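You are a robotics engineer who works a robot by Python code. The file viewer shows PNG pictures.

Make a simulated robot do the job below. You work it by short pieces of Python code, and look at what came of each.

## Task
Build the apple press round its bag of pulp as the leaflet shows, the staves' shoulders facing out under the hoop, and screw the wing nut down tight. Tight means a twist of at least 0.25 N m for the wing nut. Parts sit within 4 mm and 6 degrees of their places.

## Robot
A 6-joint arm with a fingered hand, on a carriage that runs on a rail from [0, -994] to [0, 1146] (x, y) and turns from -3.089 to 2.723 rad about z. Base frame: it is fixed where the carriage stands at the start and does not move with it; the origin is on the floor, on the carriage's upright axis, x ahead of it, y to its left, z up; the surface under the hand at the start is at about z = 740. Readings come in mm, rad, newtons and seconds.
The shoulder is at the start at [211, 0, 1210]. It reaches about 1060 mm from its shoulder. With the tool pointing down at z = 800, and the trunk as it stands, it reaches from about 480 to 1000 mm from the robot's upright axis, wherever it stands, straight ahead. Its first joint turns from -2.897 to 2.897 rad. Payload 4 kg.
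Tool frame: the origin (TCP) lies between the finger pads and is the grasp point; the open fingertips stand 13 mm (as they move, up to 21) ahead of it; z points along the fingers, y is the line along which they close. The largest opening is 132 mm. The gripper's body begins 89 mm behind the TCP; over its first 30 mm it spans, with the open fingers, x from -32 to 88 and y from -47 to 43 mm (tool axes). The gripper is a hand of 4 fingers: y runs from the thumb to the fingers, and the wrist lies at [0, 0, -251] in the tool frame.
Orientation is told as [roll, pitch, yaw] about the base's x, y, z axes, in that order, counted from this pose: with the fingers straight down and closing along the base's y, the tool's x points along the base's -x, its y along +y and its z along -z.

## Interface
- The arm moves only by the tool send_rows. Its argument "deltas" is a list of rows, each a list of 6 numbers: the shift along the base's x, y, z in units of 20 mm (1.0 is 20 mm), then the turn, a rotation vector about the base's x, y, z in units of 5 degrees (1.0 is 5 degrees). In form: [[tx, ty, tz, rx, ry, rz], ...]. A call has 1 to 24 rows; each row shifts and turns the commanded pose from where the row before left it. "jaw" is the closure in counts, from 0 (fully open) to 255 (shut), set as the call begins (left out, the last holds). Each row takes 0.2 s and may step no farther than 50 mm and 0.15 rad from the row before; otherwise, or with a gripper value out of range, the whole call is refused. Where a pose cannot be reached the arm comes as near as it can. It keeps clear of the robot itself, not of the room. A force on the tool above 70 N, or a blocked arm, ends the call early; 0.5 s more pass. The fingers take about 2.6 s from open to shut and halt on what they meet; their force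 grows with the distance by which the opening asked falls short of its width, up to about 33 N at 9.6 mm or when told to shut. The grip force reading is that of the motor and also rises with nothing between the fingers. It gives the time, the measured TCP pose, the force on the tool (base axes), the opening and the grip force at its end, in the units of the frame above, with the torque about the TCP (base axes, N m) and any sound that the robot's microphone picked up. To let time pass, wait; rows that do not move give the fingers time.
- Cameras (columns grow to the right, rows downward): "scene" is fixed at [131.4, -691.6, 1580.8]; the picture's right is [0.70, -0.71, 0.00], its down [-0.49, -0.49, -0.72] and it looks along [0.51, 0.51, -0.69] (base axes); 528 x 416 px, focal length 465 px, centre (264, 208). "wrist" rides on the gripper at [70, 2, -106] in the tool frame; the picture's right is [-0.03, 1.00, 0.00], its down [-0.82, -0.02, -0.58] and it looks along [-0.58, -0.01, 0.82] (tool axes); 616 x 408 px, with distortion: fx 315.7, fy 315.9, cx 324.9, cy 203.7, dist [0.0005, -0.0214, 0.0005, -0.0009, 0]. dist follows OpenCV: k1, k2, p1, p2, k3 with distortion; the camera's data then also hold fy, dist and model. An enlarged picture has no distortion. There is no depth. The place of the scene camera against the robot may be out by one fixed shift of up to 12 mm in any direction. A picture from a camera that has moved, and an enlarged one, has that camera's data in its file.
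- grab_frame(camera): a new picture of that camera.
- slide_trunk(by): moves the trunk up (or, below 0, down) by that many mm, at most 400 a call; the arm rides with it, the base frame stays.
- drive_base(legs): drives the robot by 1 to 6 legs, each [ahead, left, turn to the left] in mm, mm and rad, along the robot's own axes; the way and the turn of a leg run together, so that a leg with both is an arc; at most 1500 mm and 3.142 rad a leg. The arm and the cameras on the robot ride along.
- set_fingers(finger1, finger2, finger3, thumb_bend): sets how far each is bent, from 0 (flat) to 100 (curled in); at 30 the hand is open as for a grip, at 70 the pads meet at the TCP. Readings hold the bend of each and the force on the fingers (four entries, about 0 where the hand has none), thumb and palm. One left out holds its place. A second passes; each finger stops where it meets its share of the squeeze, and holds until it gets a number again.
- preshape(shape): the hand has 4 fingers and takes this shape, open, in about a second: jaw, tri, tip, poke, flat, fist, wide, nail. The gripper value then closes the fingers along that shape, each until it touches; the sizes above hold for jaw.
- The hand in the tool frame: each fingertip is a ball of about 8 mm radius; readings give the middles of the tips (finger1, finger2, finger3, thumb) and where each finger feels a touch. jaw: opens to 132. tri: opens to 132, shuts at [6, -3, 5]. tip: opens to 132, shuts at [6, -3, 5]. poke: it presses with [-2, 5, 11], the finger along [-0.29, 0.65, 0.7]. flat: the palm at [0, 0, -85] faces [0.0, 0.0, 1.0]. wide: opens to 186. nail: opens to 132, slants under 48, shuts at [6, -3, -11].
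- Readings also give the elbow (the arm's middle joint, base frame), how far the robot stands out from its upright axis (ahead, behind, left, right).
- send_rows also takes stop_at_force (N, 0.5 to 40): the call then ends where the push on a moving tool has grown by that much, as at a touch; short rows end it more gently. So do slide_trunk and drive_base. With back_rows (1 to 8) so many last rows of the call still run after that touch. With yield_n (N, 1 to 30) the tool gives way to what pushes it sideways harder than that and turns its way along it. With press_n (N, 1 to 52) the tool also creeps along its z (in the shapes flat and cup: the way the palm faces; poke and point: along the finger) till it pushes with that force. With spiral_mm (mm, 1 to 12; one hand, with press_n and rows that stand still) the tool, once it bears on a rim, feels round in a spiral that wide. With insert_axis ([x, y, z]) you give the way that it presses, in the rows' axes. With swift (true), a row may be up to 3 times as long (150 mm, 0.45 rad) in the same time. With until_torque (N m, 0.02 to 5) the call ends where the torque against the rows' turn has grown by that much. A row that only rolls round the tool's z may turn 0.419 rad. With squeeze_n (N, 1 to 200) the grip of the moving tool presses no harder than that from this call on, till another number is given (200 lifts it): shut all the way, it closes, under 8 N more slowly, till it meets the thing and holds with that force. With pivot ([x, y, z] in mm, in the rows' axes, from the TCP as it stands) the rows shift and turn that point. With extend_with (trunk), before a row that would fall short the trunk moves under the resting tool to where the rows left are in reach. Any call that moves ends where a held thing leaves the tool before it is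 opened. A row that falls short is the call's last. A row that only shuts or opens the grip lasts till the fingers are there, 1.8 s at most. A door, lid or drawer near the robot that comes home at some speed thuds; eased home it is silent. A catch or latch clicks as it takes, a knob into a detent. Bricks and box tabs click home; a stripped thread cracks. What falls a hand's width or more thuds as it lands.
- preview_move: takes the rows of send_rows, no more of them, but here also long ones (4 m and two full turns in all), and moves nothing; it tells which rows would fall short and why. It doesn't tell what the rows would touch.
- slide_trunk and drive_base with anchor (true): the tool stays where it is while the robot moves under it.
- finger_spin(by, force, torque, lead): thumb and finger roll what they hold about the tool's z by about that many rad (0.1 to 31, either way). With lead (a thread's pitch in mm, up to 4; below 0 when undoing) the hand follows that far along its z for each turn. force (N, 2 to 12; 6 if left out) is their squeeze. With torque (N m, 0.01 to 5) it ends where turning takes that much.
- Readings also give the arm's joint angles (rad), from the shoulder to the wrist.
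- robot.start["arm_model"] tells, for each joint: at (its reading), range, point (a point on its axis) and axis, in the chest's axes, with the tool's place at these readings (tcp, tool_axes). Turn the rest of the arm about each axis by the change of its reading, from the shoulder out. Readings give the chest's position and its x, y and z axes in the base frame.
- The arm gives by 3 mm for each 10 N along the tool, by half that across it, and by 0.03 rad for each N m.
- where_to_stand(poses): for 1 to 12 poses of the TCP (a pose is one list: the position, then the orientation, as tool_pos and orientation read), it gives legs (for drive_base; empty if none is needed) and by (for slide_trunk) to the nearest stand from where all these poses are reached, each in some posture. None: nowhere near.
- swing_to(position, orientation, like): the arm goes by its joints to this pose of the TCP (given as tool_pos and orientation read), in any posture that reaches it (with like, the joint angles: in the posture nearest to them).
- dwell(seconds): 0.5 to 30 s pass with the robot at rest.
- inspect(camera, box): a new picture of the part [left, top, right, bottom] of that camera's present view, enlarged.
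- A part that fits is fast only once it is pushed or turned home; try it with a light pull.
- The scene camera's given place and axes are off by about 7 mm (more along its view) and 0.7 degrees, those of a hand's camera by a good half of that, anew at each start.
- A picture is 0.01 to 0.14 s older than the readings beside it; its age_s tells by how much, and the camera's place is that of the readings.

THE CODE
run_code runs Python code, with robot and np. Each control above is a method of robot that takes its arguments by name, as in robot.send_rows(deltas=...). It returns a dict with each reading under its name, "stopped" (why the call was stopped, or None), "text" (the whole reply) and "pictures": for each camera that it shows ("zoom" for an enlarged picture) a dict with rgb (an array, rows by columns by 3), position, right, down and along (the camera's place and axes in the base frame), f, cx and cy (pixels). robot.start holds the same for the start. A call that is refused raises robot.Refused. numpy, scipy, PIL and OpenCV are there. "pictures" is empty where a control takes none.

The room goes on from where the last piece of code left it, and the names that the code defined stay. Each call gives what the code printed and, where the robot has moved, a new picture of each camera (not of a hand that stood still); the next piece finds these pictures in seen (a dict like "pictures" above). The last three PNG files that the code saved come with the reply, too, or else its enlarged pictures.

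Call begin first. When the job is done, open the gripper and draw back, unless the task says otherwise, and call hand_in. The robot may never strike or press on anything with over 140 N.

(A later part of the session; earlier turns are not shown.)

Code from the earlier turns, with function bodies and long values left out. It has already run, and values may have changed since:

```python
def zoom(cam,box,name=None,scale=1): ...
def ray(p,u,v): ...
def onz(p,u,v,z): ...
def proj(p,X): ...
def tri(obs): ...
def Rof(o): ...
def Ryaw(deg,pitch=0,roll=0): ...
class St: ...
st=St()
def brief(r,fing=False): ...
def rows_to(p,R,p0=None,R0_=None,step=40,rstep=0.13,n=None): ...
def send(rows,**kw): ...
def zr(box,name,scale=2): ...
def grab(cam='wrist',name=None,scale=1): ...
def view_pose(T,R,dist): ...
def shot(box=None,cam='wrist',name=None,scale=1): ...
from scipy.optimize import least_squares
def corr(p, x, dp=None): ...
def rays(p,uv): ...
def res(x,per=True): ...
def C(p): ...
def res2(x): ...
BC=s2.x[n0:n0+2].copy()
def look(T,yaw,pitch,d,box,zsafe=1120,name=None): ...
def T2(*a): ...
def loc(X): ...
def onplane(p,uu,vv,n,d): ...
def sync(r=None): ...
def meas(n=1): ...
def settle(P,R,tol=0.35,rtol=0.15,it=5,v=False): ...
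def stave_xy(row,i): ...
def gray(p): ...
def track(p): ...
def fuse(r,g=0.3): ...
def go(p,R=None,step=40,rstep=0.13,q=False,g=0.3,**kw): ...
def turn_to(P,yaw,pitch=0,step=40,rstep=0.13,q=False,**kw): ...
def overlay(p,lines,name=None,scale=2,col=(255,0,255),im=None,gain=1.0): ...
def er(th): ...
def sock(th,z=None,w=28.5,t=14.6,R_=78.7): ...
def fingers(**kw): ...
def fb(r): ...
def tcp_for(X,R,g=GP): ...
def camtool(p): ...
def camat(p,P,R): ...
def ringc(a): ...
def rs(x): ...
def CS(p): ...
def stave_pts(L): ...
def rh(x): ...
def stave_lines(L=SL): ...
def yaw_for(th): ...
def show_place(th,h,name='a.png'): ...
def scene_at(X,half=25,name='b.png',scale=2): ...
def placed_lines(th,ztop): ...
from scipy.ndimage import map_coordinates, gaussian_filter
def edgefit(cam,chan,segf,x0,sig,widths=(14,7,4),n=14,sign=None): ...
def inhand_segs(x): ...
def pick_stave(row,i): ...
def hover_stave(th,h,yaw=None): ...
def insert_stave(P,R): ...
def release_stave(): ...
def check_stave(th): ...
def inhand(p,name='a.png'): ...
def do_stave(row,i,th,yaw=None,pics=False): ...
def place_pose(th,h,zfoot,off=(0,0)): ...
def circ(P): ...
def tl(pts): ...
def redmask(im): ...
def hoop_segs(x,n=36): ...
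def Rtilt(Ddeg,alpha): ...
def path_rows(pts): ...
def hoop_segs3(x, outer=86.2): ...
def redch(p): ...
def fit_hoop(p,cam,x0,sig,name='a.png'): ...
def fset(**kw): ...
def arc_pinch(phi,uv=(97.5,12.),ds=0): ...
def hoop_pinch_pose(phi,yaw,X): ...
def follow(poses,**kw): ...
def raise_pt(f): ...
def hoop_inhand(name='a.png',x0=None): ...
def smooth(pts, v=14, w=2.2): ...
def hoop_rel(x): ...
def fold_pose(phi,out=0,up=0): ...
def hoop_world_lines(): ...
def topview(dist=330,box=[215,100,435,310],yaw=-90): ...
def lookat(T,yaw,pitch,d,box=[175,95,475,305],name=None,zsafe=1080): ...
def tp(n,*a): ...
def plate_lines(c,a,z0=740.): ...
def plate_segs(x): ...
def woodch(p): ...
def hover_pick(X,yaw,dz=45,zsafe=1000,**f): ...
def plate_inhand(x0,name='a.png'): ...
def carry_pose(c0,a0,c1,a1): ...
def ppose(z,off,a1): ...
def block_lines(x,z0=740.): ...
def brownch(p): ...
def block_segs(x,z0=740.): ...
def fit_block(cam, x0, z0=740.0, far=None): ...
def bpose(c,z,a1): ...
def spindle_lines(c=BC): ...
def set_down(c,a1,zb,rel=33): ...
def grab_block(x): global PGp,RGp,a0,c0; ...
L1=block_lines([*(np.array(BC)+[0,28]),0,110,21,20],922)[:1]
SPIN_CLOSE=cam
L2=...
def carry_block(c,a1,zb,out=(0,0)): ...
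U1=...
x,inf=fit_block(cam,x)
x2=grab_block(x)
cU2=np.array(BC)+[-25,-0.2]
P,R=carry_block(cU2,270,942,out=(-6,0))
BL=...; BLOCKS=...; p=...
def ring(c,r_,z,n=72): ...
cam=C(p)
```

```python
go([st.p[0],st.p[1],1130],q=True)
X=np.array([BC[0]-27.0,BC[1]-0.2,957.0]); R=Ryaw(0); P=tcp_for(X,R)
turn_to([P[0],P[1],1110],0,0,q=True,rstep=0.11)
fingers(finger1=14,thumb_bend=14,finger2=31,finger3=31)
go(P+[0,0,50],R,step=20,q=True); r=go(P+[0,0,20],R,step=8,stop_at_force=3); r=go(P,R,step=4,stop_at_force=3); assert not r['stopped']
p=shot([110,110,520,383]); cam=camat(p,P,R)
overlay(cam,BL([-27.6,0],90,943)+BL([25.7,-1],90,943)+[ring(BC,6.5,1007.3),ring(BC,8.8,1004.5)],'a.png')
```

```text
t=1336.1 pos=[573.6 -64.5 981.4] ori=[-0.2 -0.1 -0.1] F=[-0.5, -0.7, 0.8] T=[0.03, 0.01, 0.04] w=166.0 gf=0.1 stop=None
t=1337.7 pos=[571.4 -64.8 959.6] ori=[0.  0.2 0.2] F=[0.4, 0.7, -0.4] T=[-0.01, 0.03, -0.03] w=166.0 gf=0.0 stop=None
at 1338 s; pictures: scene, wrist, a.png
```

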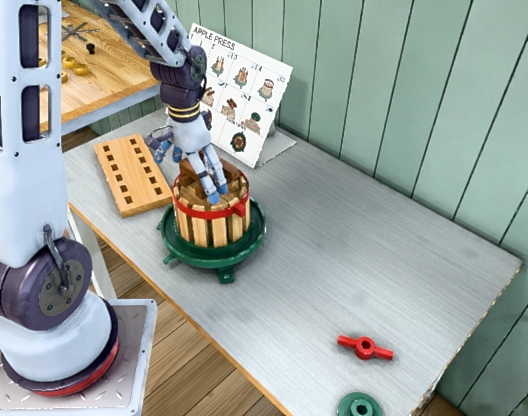

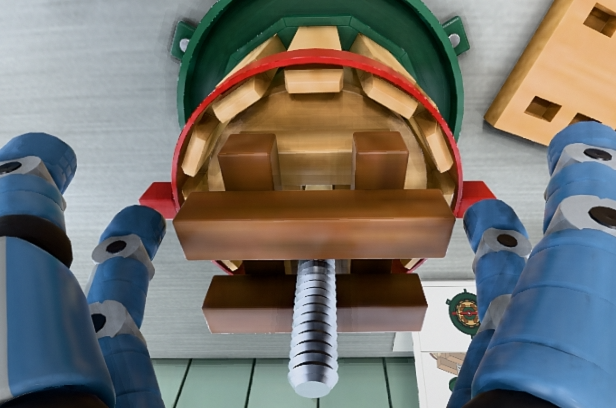

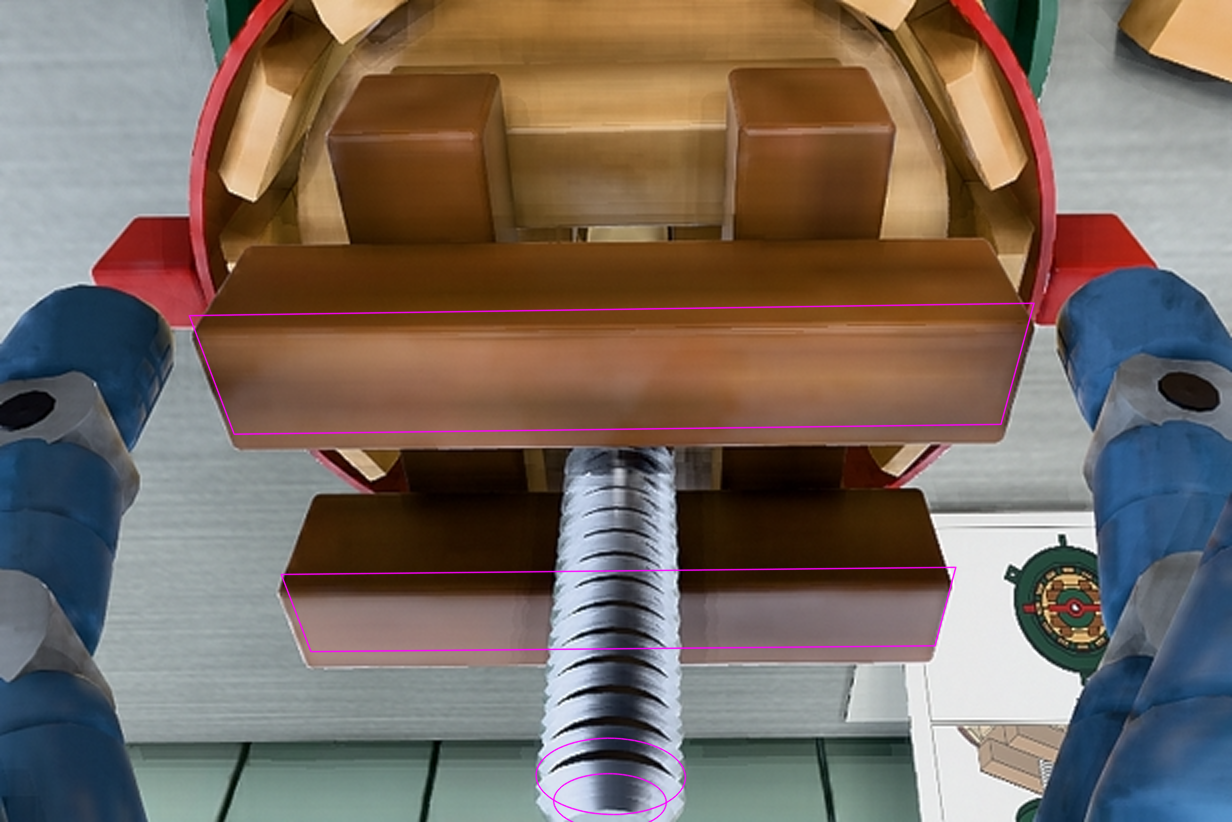

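```python
fingers(finger2=34,finger3=34)
r=fset(finger2=52,finger3=52)
P0=st.p.copy()
go(P0+[0,0,3],step=1.5,g=0); go(P0+[2.3,0,3],step=1.5,g=0)
for dz in [1.5,0.3,-0.7,-1.7]:
    r=go(P0+[2.3,0,dz],step=1.5,stop_at_force=2.5,g=0,q=True); s=r['stopped']
    r=robot.dwell(seconds=0.6); print(dz,r['tool_pos'],r['mean force'],bool(s))
    if s or r['mean force'][2]>0.4: break
r=fset(finger2=33,finger3=33)
P=st.p.copy()
r=go(P+[0,0,25],step=5,stop_at_force=3,g=0); r=go(P+[0,0,100],step=15,stop_at_force=3,g=0)
go([st.p[0],st.p[1],1100],q=True)
turn_to([600,-70,1120],-60,0,q=True)
p=topview(dist=300,box=[200,90,450,320],yaw=-90)
overlay(C(p),BLOCKS+[ring(BC,6.5,1007.3)],'a.png')
```

```text
bend=[14.0, 38.0, 38.0, 23.0] ff=[0.0, 8.3, 8.4, 0.0, 0.0, 0.0] tips=[[17.4, 90.6, -2.1], [-16.8, 61.3, 6.9], [-17.9, -60.6, 7.0], [18.5, -89.6, -3.0]] touch=[None, [-17.8, 55.3, 7.2], [-18.3, -54.0, 6.9], None] F=[-0.6, 0.1, 1.4] T=[-0.02, -0.04, -0.01] gf=8.2
t=1341.4 pos=[572.3 -63.8 962.7] ori=[0.  0.2 0.2] F=[-0.3, 0.2, -0.9] T=[0.01, -0.01, 0.03] w=165.8 gf=8.5 stop=None
t=1342.0 pos=[573.8 -62.8 962.2] ori=[0.  0.2 0.2] F=[-0.1, -0.2, 0.6] T=[-0.02, 0.03, 0.01] w=165.8 gf=9.0 stop=None
1.5 [574.2, -64.8, 962.3] [0.11, -0.06, -0.19] False
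0.3 [575.1, -65.7, 959.6] [-0.2, -0.31, -0.06] False
t=1345.2 pos=[575.1 -65.8 959.5] ori=[0.  0.2 0.2] F=[-0.3, 1.0, 1.5] T=[0.02, -0.01, 0.01] w=165.8 gf=8.3 stop=stopped in row 1: the force on the tool changed by as much as was asked; the commanded pose now lies on the row's line, as far along as the tool got
-0.7 [575.1, -65.8, 959.5] [-0.19, -0.15, 0.97] True
   bend=[14.0, 33.0, 33.0, 15.0] ff=[0.0, 0.0, 0.1, 0.1, 0.1, 0.0] tips=[[17.4, 90.6, -2.1], [-17.8, 68.6, 5.6], [-17.1, -69.1, 4.9], [18.0, -90.0, -3.2]] touch=None F=[-0.3, -0.4, 0.1] T=[-0.01, 0.0, 0.04] gf=0.1
t=1348.6 pos=[575.  -64.2 985.7] ori=[0.  0.2 0.2] F=[1.0, 0.4, 0.5] T=[-0.02, -0.01, -0.02] w=165.9 gf=0.1 stop=None
t=1352.0 pos=[ 573.9  -66.3 1058.9] ori=[0.  0.2 0.2] F=[-0.8, -0.6, -0.4] T=[-0.03, -0.03, -0.03] w=165.9 gf=0.0 stop=None
at 1358 s; pictures: scene, wrist, a.png
```

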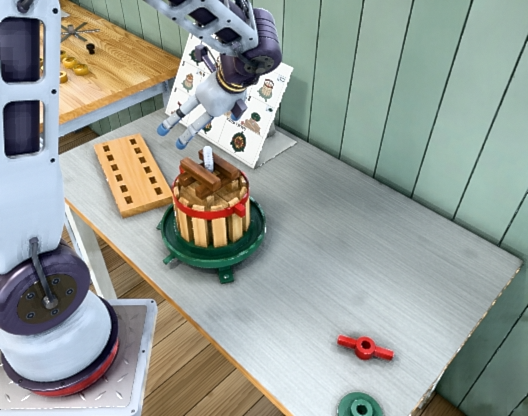

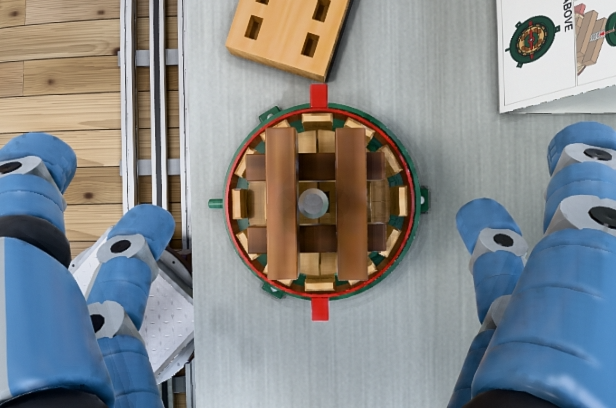

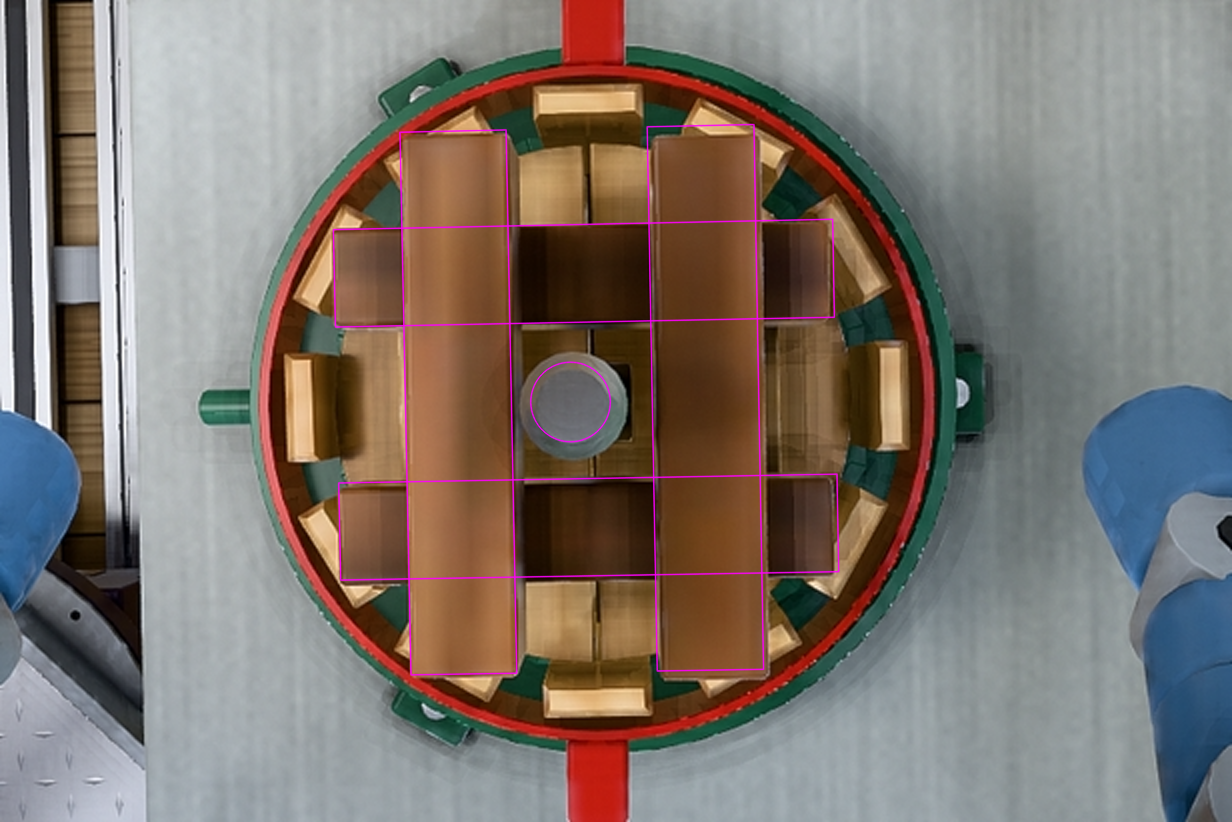

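```python
go([st.p[0],st.p[1],1130],q=True)
turn_to([600,-350,1120],-120,20,q=True)
WT=np.array([505,-565,750.]); NT=np.array([612,-503,755.])
W1=lookat(WT,-140,35,230,box=[235,144,415,264],name='a.png',zsafe=1000)
N1=lookat(NT,-140,35,230,box=[205,124,445,284],name='b.png',zsafe=900)
W2=lookat(WT,-140,-15,230,box=[235,144,415,264],name='c.png',zsafe=900)
```

```text
t=1364.1 pos=[ 511.5 -561.4  854.8] ori=[   0.1   34.9 -140. ] F=[0.6, 0.2, -0.5] T=[0.02, 0.0, 0.01] w=165.9 gf=0.0 stop=None
t=1367.3 pos=[ 616.7 -501.7  857. ] ori=[   0.1   34.8 -140. ] F=[0.5, -0.3, 0.1] T=[-0.01, 0.03, 0.0] w=165.9 gf=0.0 stop=None
t=1371.7 pos=[ 568.5 -515.2  812.8] ori=[  -0.1  -15.  -140. ] F=[0.1, 0.5, -0.5] T=[-0.01, -0.01, -0.04] w=165.9 gf=0.0 stop=None
at 1372 s; pictures: scene, wrist, a.png, b.png, c.png
```

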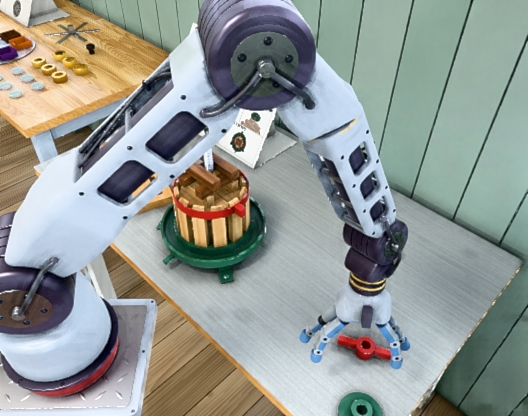

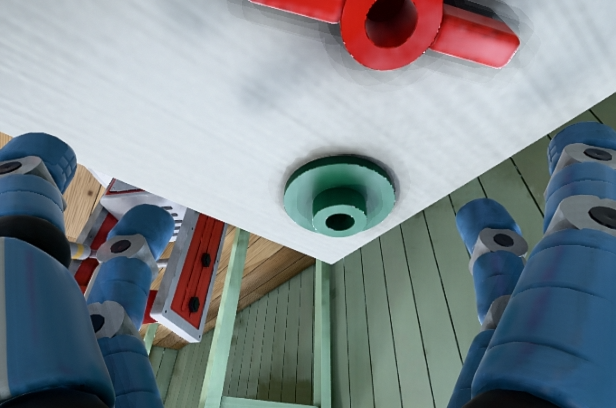

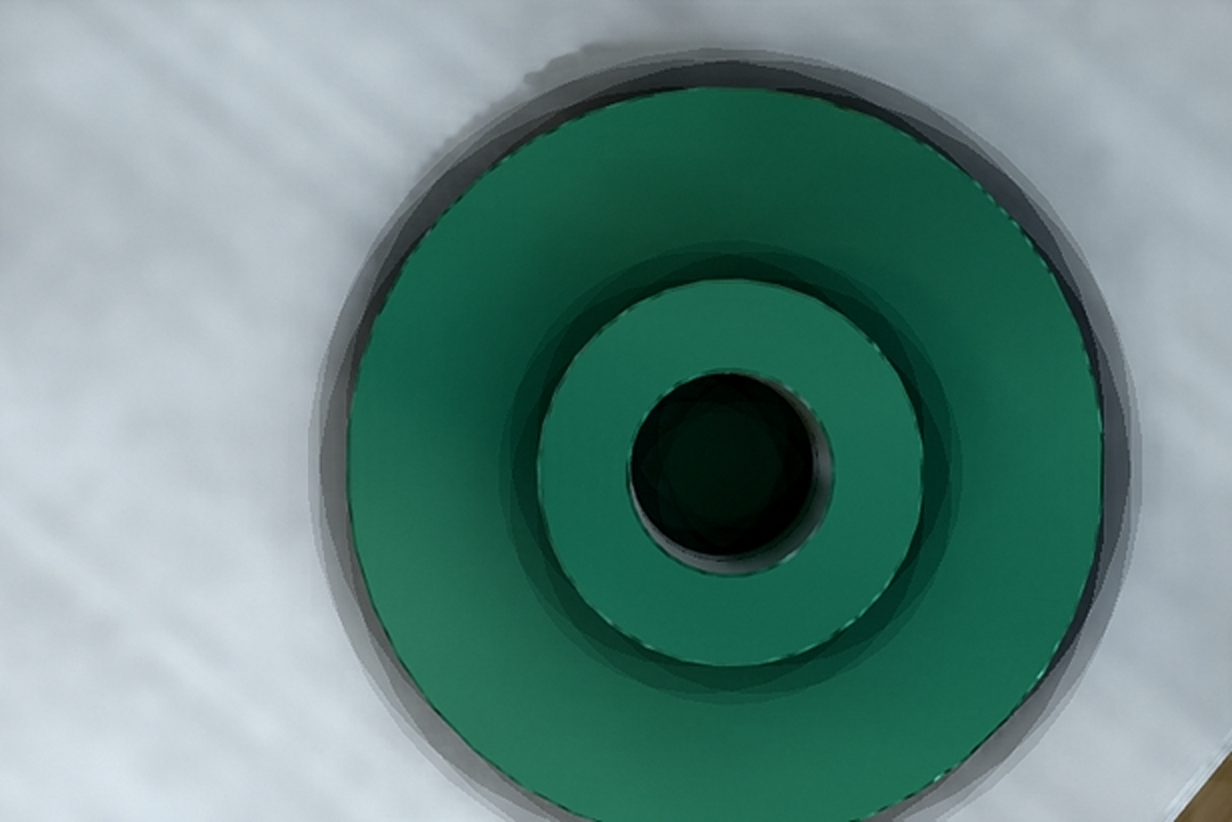

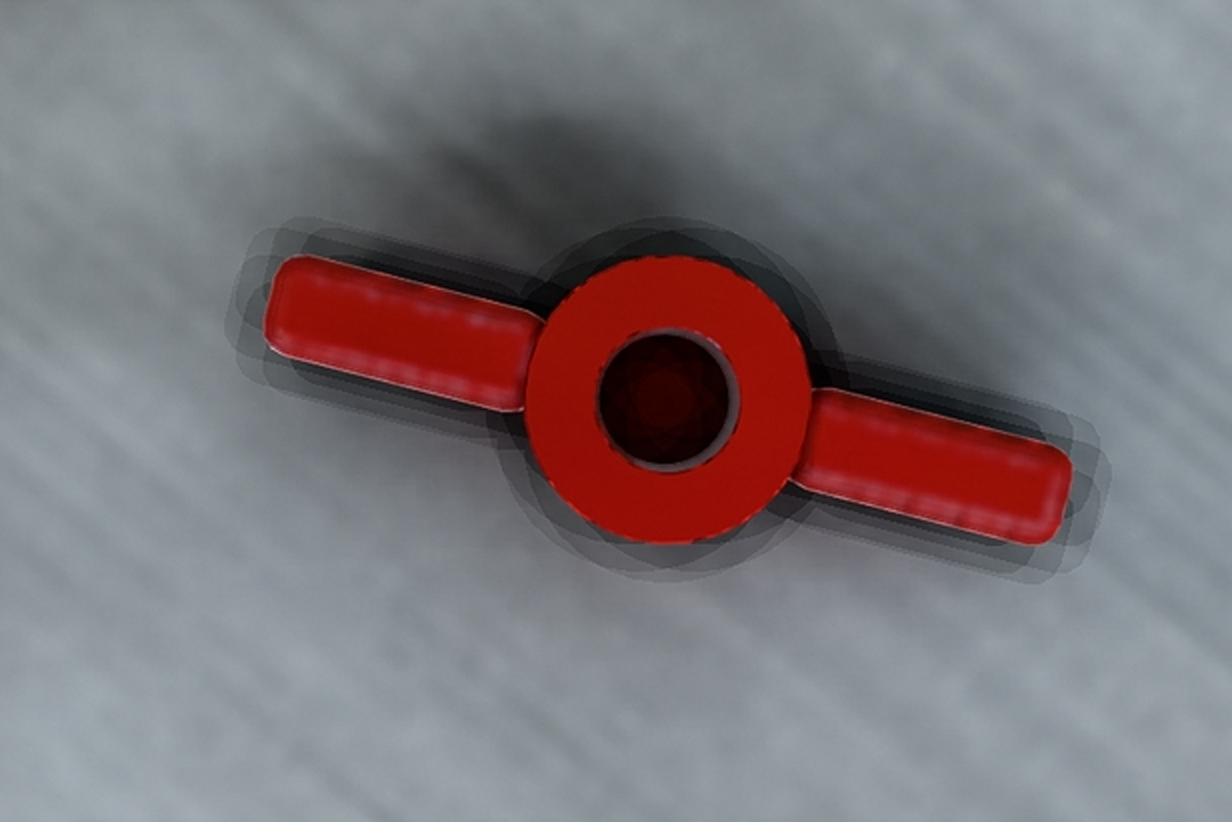

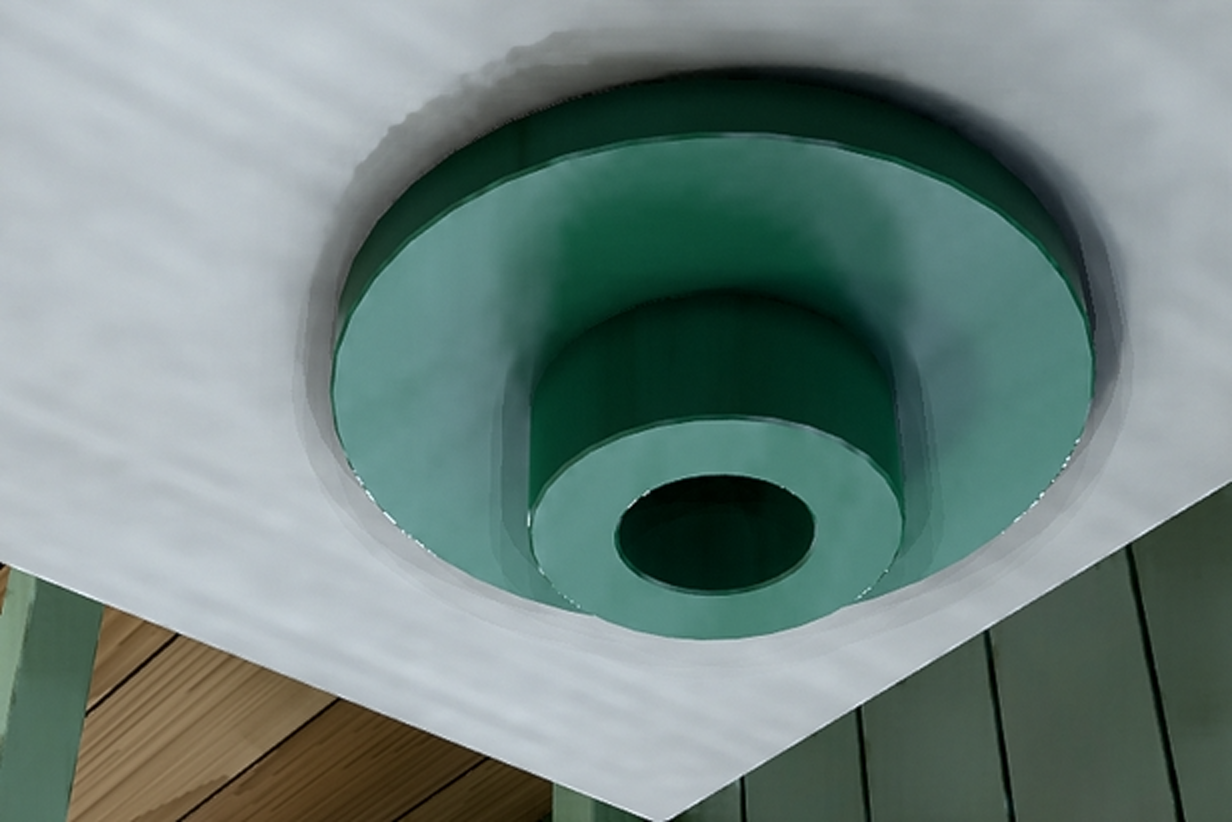

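```python
def fit_rings(obs,x0,ringf):
    # obs: list of (cam,ring index,(u,v) at scale 2); ringf(x)->list of (cx,cy,r,z)
    def f(x):
        Rg=ringf(x); out=[]
        for cam,k,(u_,v_) in obs:
            cx,cy,r_,z=Rg[k]; X=onz(cam,u_/2,v_/2,z); out.append(np.hypot(X[0]-cx,X[1]-cy)-r_)
        return np.array(out)
    so=least_squares(f,x0); return so.x,so.fun
w1,w2=C(W1),C(W2)
obs=[(w1,0,q_) for q_ in [(349,460),(1103,465),(725,87),(460,197),(990,195),(460,726),(990,732)]]
obs+=[(w1,1,q_) for q_ in [(538,472),(923,472),(730,279),(730,665)]]
obs+=[(w1,2,q_) for q_ in [(628,472),(834,472),(731,370),(731,575)]]
obs+=[(w2,0,q_) for q_ in [(333,390),(1094,370),(730,133),(500,178),(960,185),(430,552),(1010,530)]]
obs+=[(w2,1,q_) for q_ in [(530,530),(904,525),(720,416),(715,639)]]
obs+=[(w2,2,q_) for q_ in [(616,537),(815,532),(718,475),(715,594)]]
obs+=[(w2,3,q_) for q_ in [(730,68),(520,117),(950,117)]]
obs+=[(w2,4,q_) for q_ in [(720,290),(600,320),(840,322)]]
rf=lambda x:[(x[0],x[1],x[2],x[3]),(x[0],x[1],x[4],x[5]),(x[0],x[1],x[6],x[5]),(x[0],x[1],x[2],x[7]),(x[0],x[1],x[4],x[3])]
xw,res=fit_rings(obs,[510,-570,40,748,20,768,10,740],rf); print(np.round(xw,2),np.round(res,1))
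go(st.p+[0,0,100],q=True)
N2=lookat(NT,-140,-10,250,box=[205,124,445,284],name='b.png',zsafe=900)
im=overlay(w2,[ring(c[:2],c[2],c[3]) for c in rf(xw)],'a.png')
```

```text
[ 511.6 -581.2   39.7  747.1   18.8  763.2   10.   738.4] [ 0.9 -1.1 -0.   0.6 -0.8  0.2 -0.9  1.1 -1.  -0.   0.3  1.  -1.  -0.2  0.2 -0.9  0.7  0.1 -0.1  0.5 -0.5  1.1 -0.8  0.7  0.1 -0.2 -0.7  0.6 -0.1  0.2  0.3
 -1.1  1.   0.1 -0.6  0.5]
t=1375.2 pos=[ 681.5 -449.8  839.9] ori=[  -0.1  -10.1 -140. ] F=[0.2, 0.0, 0.0] T=[0.0, -0.01, 0.0] w=165.9 gf=0.1 stop=None
at 1376 s; pictures: scene, wrist, b.png, a.png
```

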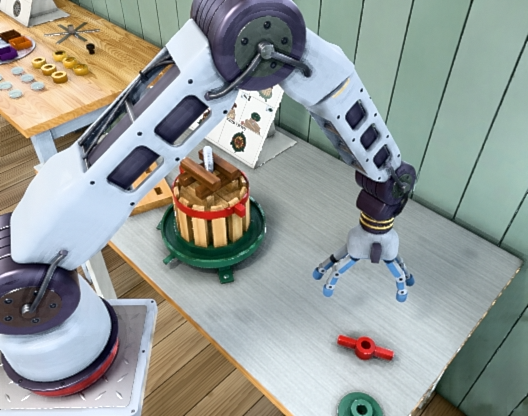

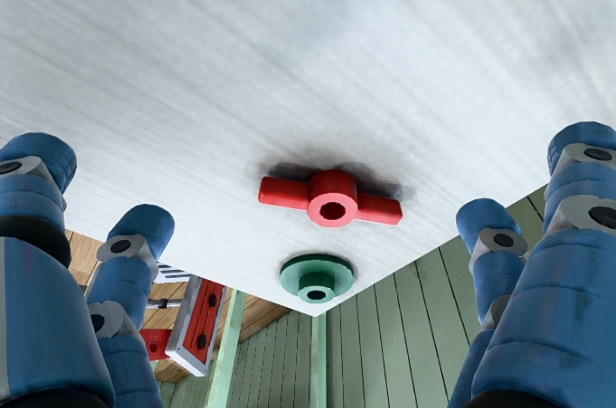

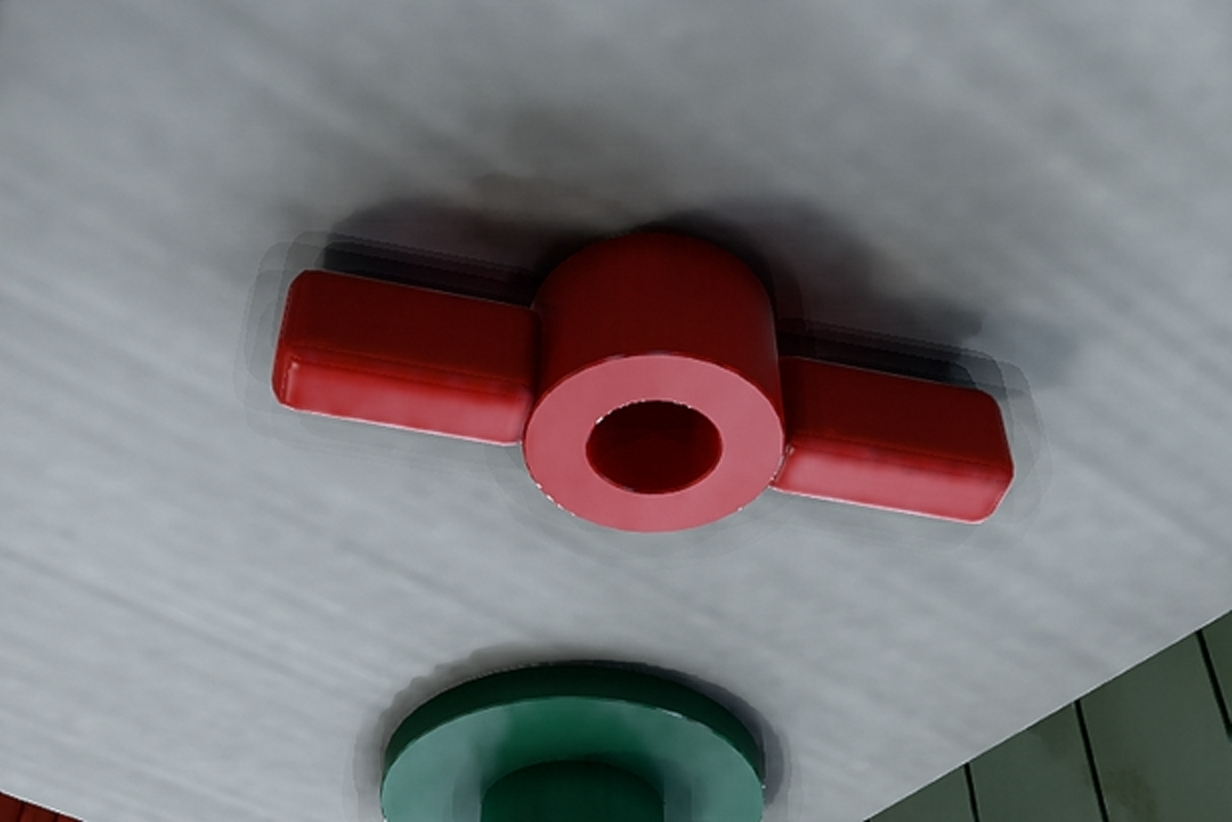

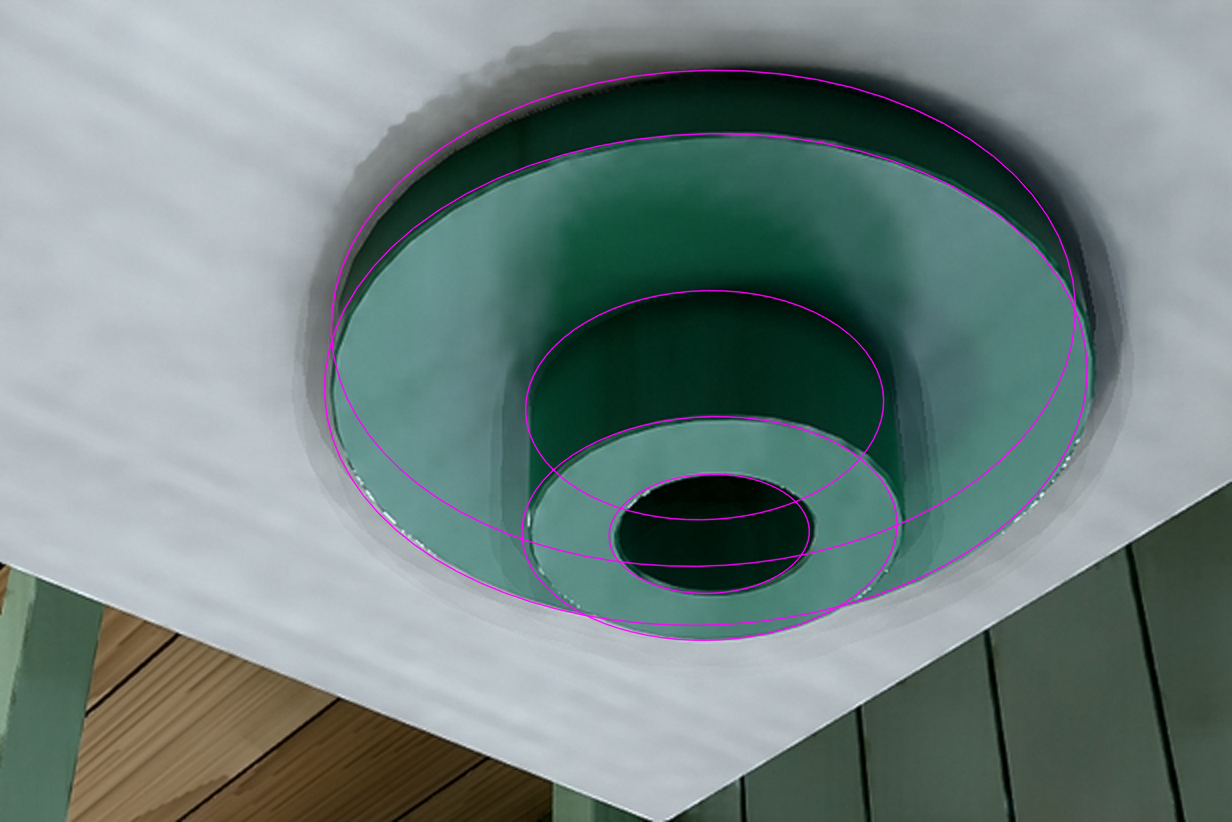

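```python
n1,n2=C(N1),C(N2)
obs=[(n1,0,q_) for q_ in [(525,398),(811,398),(668,256),(668,543)]]
obs+=[(n1,1,q_) for q_ in [(597,399),(739,399),(668,328),(668,471)]]
obs+=[(n2,0,q_) for q_ in [(524,445),(784,440),(655,354),(655,532)]]
obs+=[(n2,1,q_) for q_ in [(586,448),(722,445),(655,400),(653,494)]]
obs+=[(n2,2,q_) for q_ in [(660,232),(590,245),(720,250)]]
rf=lambda x:[(x[0],x[1],x[2],x[3]),(x[0],x[1],x[4],x[3]),(x[0],x[1],x[2],x[5])]
xn,res=fit_rings(obs,[612,-503,18,767,9,740],rf); print(np.round(xn,2),np.round(res,1))
for z in (760,764):
    A_=[onz(n1,u_/2,v_/2,z) for u_,v_ in [(267,300),(1070,497),(400,274),(378,376),(950,414),(925,518)]]
    print(z,np.linalg.norm(A_[0]-A_[1]),np.degrees(np.arctan2(*(A_[1]-A_[0])[[1,0]])),np.linalg.norm(A_[2]-A_[3]),np.linalg.norm(A_[4]-A_[5]),(A_[0]+A_[1])/2)
an=np.degrees(np.arctan2(*(A_[1]-A_[0])[[1,0]]))
def nut_lines(c,a,z0,H=26,zb=8,zt=24,W=14):
    L=[ring(c,18.5,z0+H),ring(c,9,z0+H),ring(c,18.5,z0)]
    for s_ in (1,-1):
        L+=block_lines([c[0]+s_*36.5*er(a)[0],c[1]+s_*36.5*er(a)[1],a,37,W,zt-zb],z0+zb)[:2]
    return L
overlay(n2,nut_lines(xn[:2],an,xn[5],xn[3]-xn[5]),'a.png',gain=1.5)
# thread pitch from the close picture
sc=SPIN_CLOSE
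zs=np.arange(955,1007,0.05); dirc=sc['position'][:2]-np.array(BC); dirc/=np.linalg.norm(dirc)
Xs=np.c_[np.tile(np.array(BC)+8.8*dirc,(len(zs),1)),zs]; q_=proj(sc,Xs)
g_=sc['rgb'].astype(float).mean(2); v=map_coordinates(g_,[q_[:,1]-.5,q_[:,0]-.5+8],order=1,mode='nearest')
from scipy.signal import find_peaks
pk,_=find_peaks(-gaussian_filter(v,3),prominence=8); print(np.round(zs[pk],1),np.round(np.diff(zs[pk]),2))
```

```text
[ 620.5 -511.4   18.7  765.2    9.6  739.1] [ 0.4 -0.4  0.   0.1  0.1 -0.7 -0.2 -0.2 -0.3  0.4 -0.  -0.1 -0.1  0.6  0.3  0.3  0.2 -0.1 -0.1]
760 110.76735410674667 -64.56022506591822 14.011300965337428 14.302561553368918 [ 620.4 -511.   760. ]
764 108.72525316480262 -64.56022506591819 13.752989379492377 14.038880303095468 [ 620.4 -511.   764. ]
[ 959.   962.9  967.6  971.4  975.5  979.5  983.2  987.1  991.5  995.4  999.2 1003.1] [3.9 4.8 3.8 4.1 4.  3.6 4.  4.3 3.9 3.9 3.9]
at 1376 s; pictures: a.png
```

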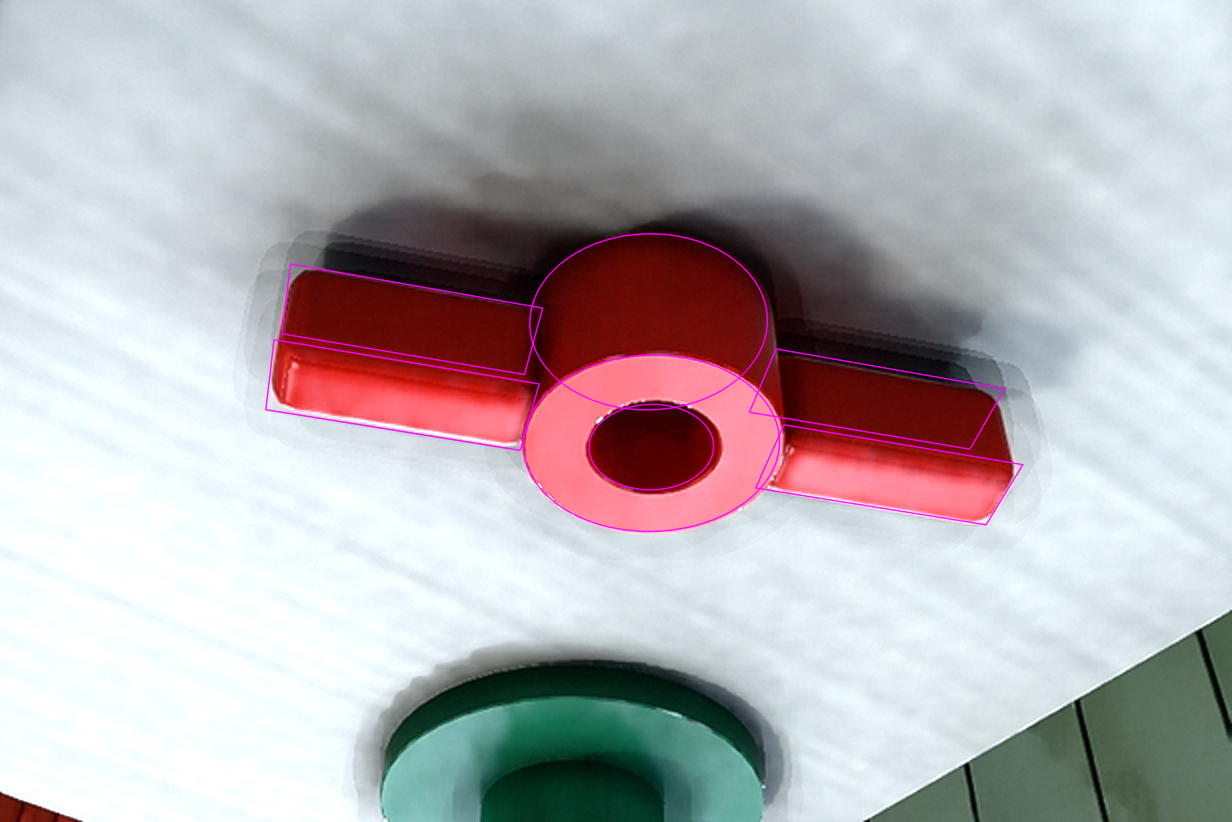

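```python
def washer_lines(c,z0): return [ring(c,39.6,z0+8.3),ring(c,18.7,z0+24.3),ring(c,10,z0+24.3),ring(c,39.6,z0)]
cw=xw[:2].copy(); R=Ryaw(-90); P=np.r_[cw,762.5]
go([st.p[0],st.p[1],900],q=True)
turn_to([P[0],P[1],900],-90,0,q=True)
fingers(finger1=52,finger2=52,finger3=52,thumb_bend=52)
r=go(P+[0,0,45],R,step=12,stop_at_force=3)
p=shot([215,70,435,217]); cam=camat(p,P+[0,0,45],R)
overlay(cam,washer_lines(cw,739.5),'a.png',gain=1.3); fb(st.last)
```

```text
t=1383.6 pos=[ 511.7 -580.7  806. ] ori=[  0.    0.1 -89.8] F=[-0.6, 0.0, 0.8] T=[0.0, -0.05, -0.03] w=60.4 gf=0.0 stop=None
   bend=[52.0, 52.0, 52.0, 52.0] ff=[0.1, 0.0, 0.0, 0.0, 0.0, 0.1] tips=[[17.8, 37.7, 4.4], [-17.7, 38.3, 4.6], [-17.7, -37.0, 5.1], [17.2, -38.2, 5.4]] touch=None F=[0.2, -0.7, 0.0] T=[-0.01, 0.01, 0.01] gf=0.0
at 1384 s; pictures: scene, wrist, a.png
```

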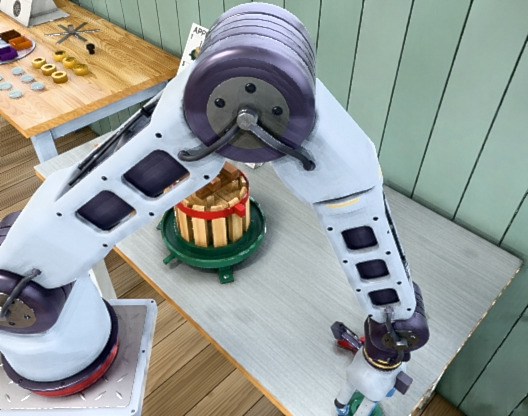

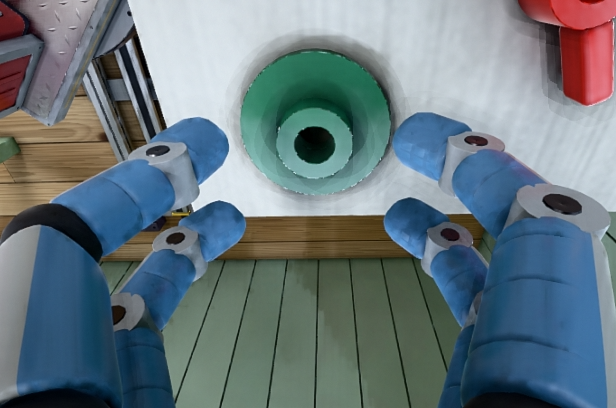

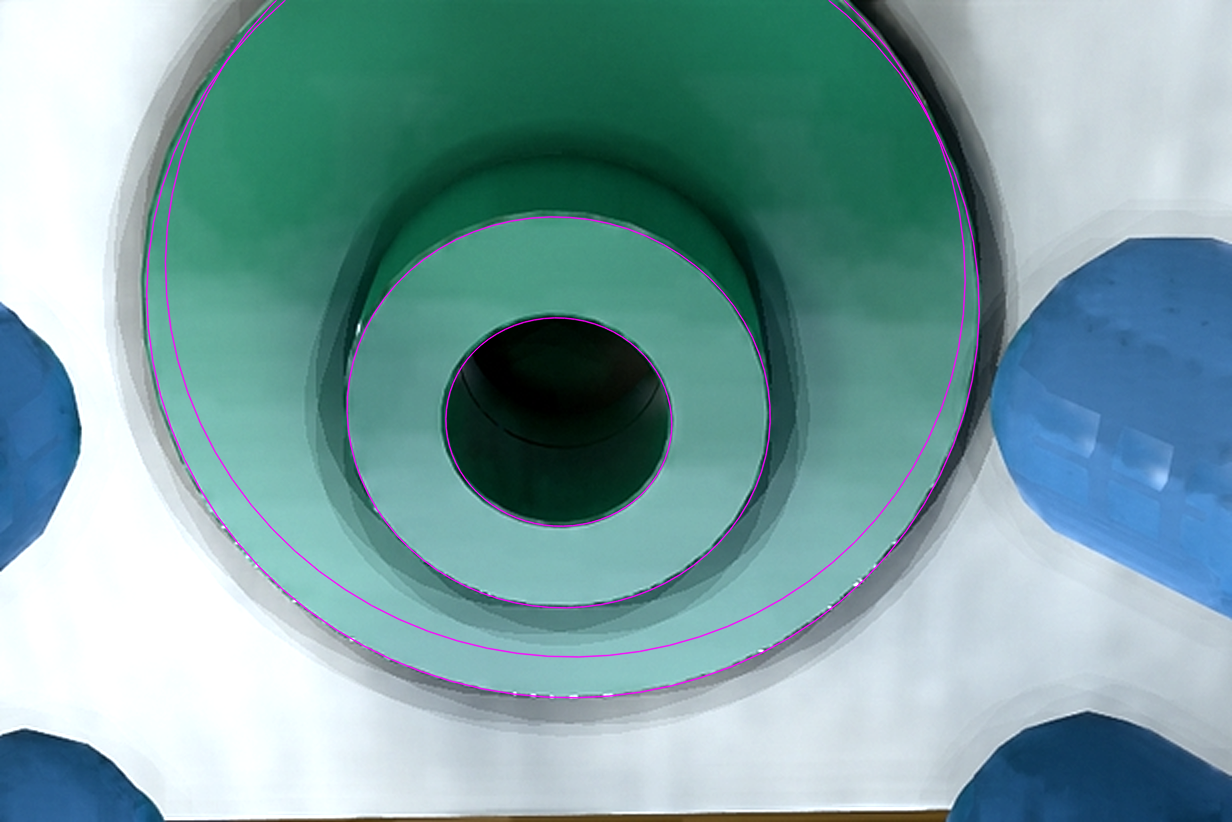

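```python
P=np.r_[cw,764.3]
r=go(P+[0,0,8],R,step=8,stop_at_force=3); r=go(P,R,step=2,stop_at_force=2.5)
r=fset(finger1=59,finger2=59,finger3=59,thumb_bend=59)
r=fset(finger1=72,finger2=72,finger3=72,thumb_bend=72)
PGp,RGp=st.p.copy(),st.R.copy()
p=shot([215,110,435,257]); cam=camat(p,PGp,RGp)
overlay(cam,washer_lines(cw,739.5),'a.png',gain=1.3)
```

```text
t=1385.9 pos=[ 512.2 -580.2  771.7] ori=[  0.    0.1 -89.8] F=[0.2, 0.2, 1.0] T=[0.03, 0.0, 0.0] w=60.4 gf=0.0 stop=None
t=1387.0 pos=[ 512.5 -581.9  763.1] ori=[  0.1   0.1 -89.8] F=[-0.8, -0.6, 1.1] T=[0.0, 0.01, 0.02] w=60.4 gf=0.1 stop=None
   bend=[59.0, 59.0, 59.0, 59.0] ff=[0.0, 0.0, 0.0, 0.0, 0.0, 0.0] tips=[[18.7, 26.0, 4.9], [-17.8, 25.9, 5.4], [-18.0, -27.0, 4.7], [18.3, -26.9, 5.6]] touch=None F=[0.4, 0.0, 0.5] T=[-0.03, 0.01, -0.02] gf=0.1
   bend=[66.0, 62.0, 65.0, 70.0] ff=[7.9, 5.3, 10.5, 0.0, 7.0, 0.0] tips=[[18.5, 13.6, 6.4], [-18.5, 21.3, 7.5], [-17.6, -15.7, 7.1], [17.6, -13.4, 8.2]] touch=[[13.7, 10.9, 6.4], [-14.9, 15.8, 6.1], [-14.1, -12.8, 7.3], [20.2, -13.4, 15.2]] F=[0.5, -1.6, 2.0] T=[0.1, 0.13, -0.04] gf=15.0
at 1391 s; pictures: scene, wrist, a.png
```

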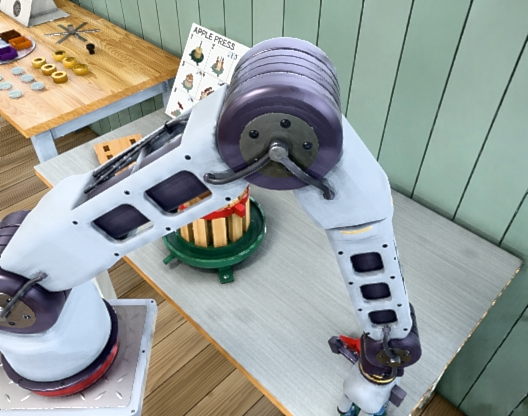

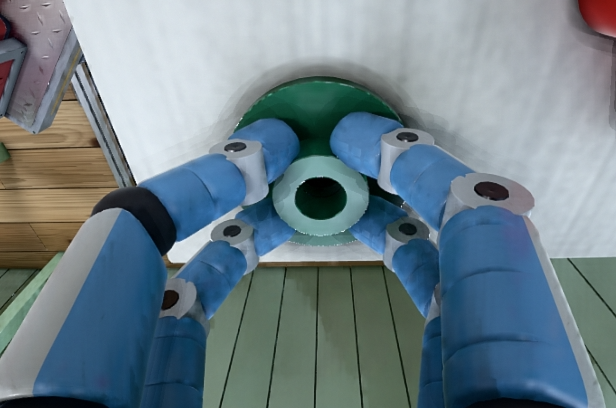

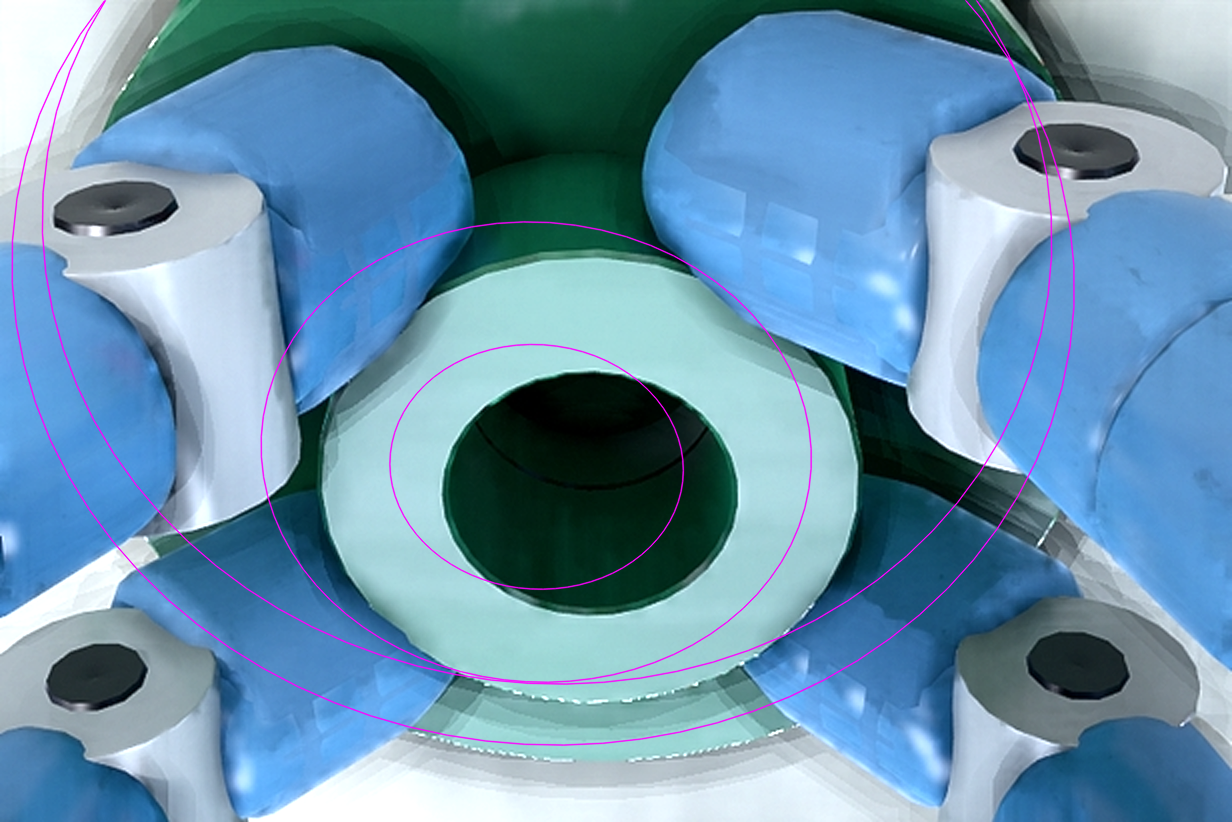

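```python
r=fset(finger1=52,finger2=52,finger3=52,thumb_bend=52)
r=go(st.p+[0,0,45],R,step=8,stop_at_force=4)
fingers(finger1=20,thumb_bend=20)
P=tcp_for(np.r_[cw+[3.5,-2],759.5],R); r=go(P+[0,0,45],R,step=10)
p=shot([215,90,435,237]); cam=camat(p,P+[0,0,45],R)
def greench(p):
    a=p['rgb'].astype(float); return a[...,0]
def fit_circle(cam,chan,c0_,r_,z,angs=np.arange(0,360,10),widths=(30,12,5),sign=0,free_r=False):
    x=np.r_[c0_,r_]; ch=gaussian_filter(chan.astype(float),0.8)
    for w in widths:
        pts=[]
        for a in angs:
            q=proj(cam,np.array([[x[0]+(x[2]+d)*er(a)[0],x[1]+(x[2]+d)*er(a)[1],z] for d in (0,1)])); nn=q[1]-q[0]; nn/=np.linalg.norm(nn)
            s_=np.arange(-w,w+.01,.25); pp=q[0]+np.outer(s_,nn)
            if pp.min()<2 or pp[:,0].max()>ch.shape[1]-2 or pp[:,1].max()>ch.shape[0]-2: continue
            v=map_coordinates(ch,[pp[:,1]-.5,pp[:,0]-.5],order=1); g=np.gradient(v)*4; g=np.abs(g) if sign==0 else g*sign
            j=np.argmax(g)
            if g[j]>3 and 0<j<len(s_)-1: pts.append(onz(cam,*pp[j],z)[:2])
        pts=np.array(pts)
        so=least_squares(lambda y:np.r_[np.linalg.norm(pts-y[:2],axis=1)-y[2],(y[2]-r_)*(0.01 if free_r else 10)],x,loss='soft_l1',f_scale=0.15); x=so.x
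    e=np.abs(so.fun[:-1]); return x,(len(pts),round(float(np.median(e)),2))
gch=lambda p:p['rgb'].astype(float)[...,1]
x,inf=fit_circle(cam,gch(cam),cw+[3.5,-2],10.2,763.8,sign=1,free_r=True); print(x,inf)
overlay(cam,washer_lines(x[:2],739.5),'a.png',gain=1.3)
```

```text
bend=[52.0, 52.0, 52.0, 52.0] ff=[0.0, 0.0, 0.0, 0.0, 0.0, 0.1] tips=[[17.8, 37.7, 5.5], [-18.3, 37.7, 5.3], [-17.4, -37.2, 6.1], [19.2, -38.0, 5.6]] touch=None F=[0.5, -1.2, 0.1] T=[-0.03, 0.01, 0.02] gf=0.1
t=1394.6 pos=[ 512.1 -582.1  808.6] ori=[  0.    0.  -89.8] F=[-0.1, 0.6, -0.6] T=[0.01, 0.0, -0.01] w=60.9 gf=0.1 stop=None
t=1396.7 pos=[ 516.  -566.6  809.7] ori=[  0.1  -0.1 -90.3] F=[1.2, -0.1, 0.2] T=[0.01, 0.02, 0.0] w=155.6 gf=0.1 stop=None
[ 516.  -582.7   10.2] (36, 0.05)
at 1397 s; pictures: scene, wrist, a.png
```

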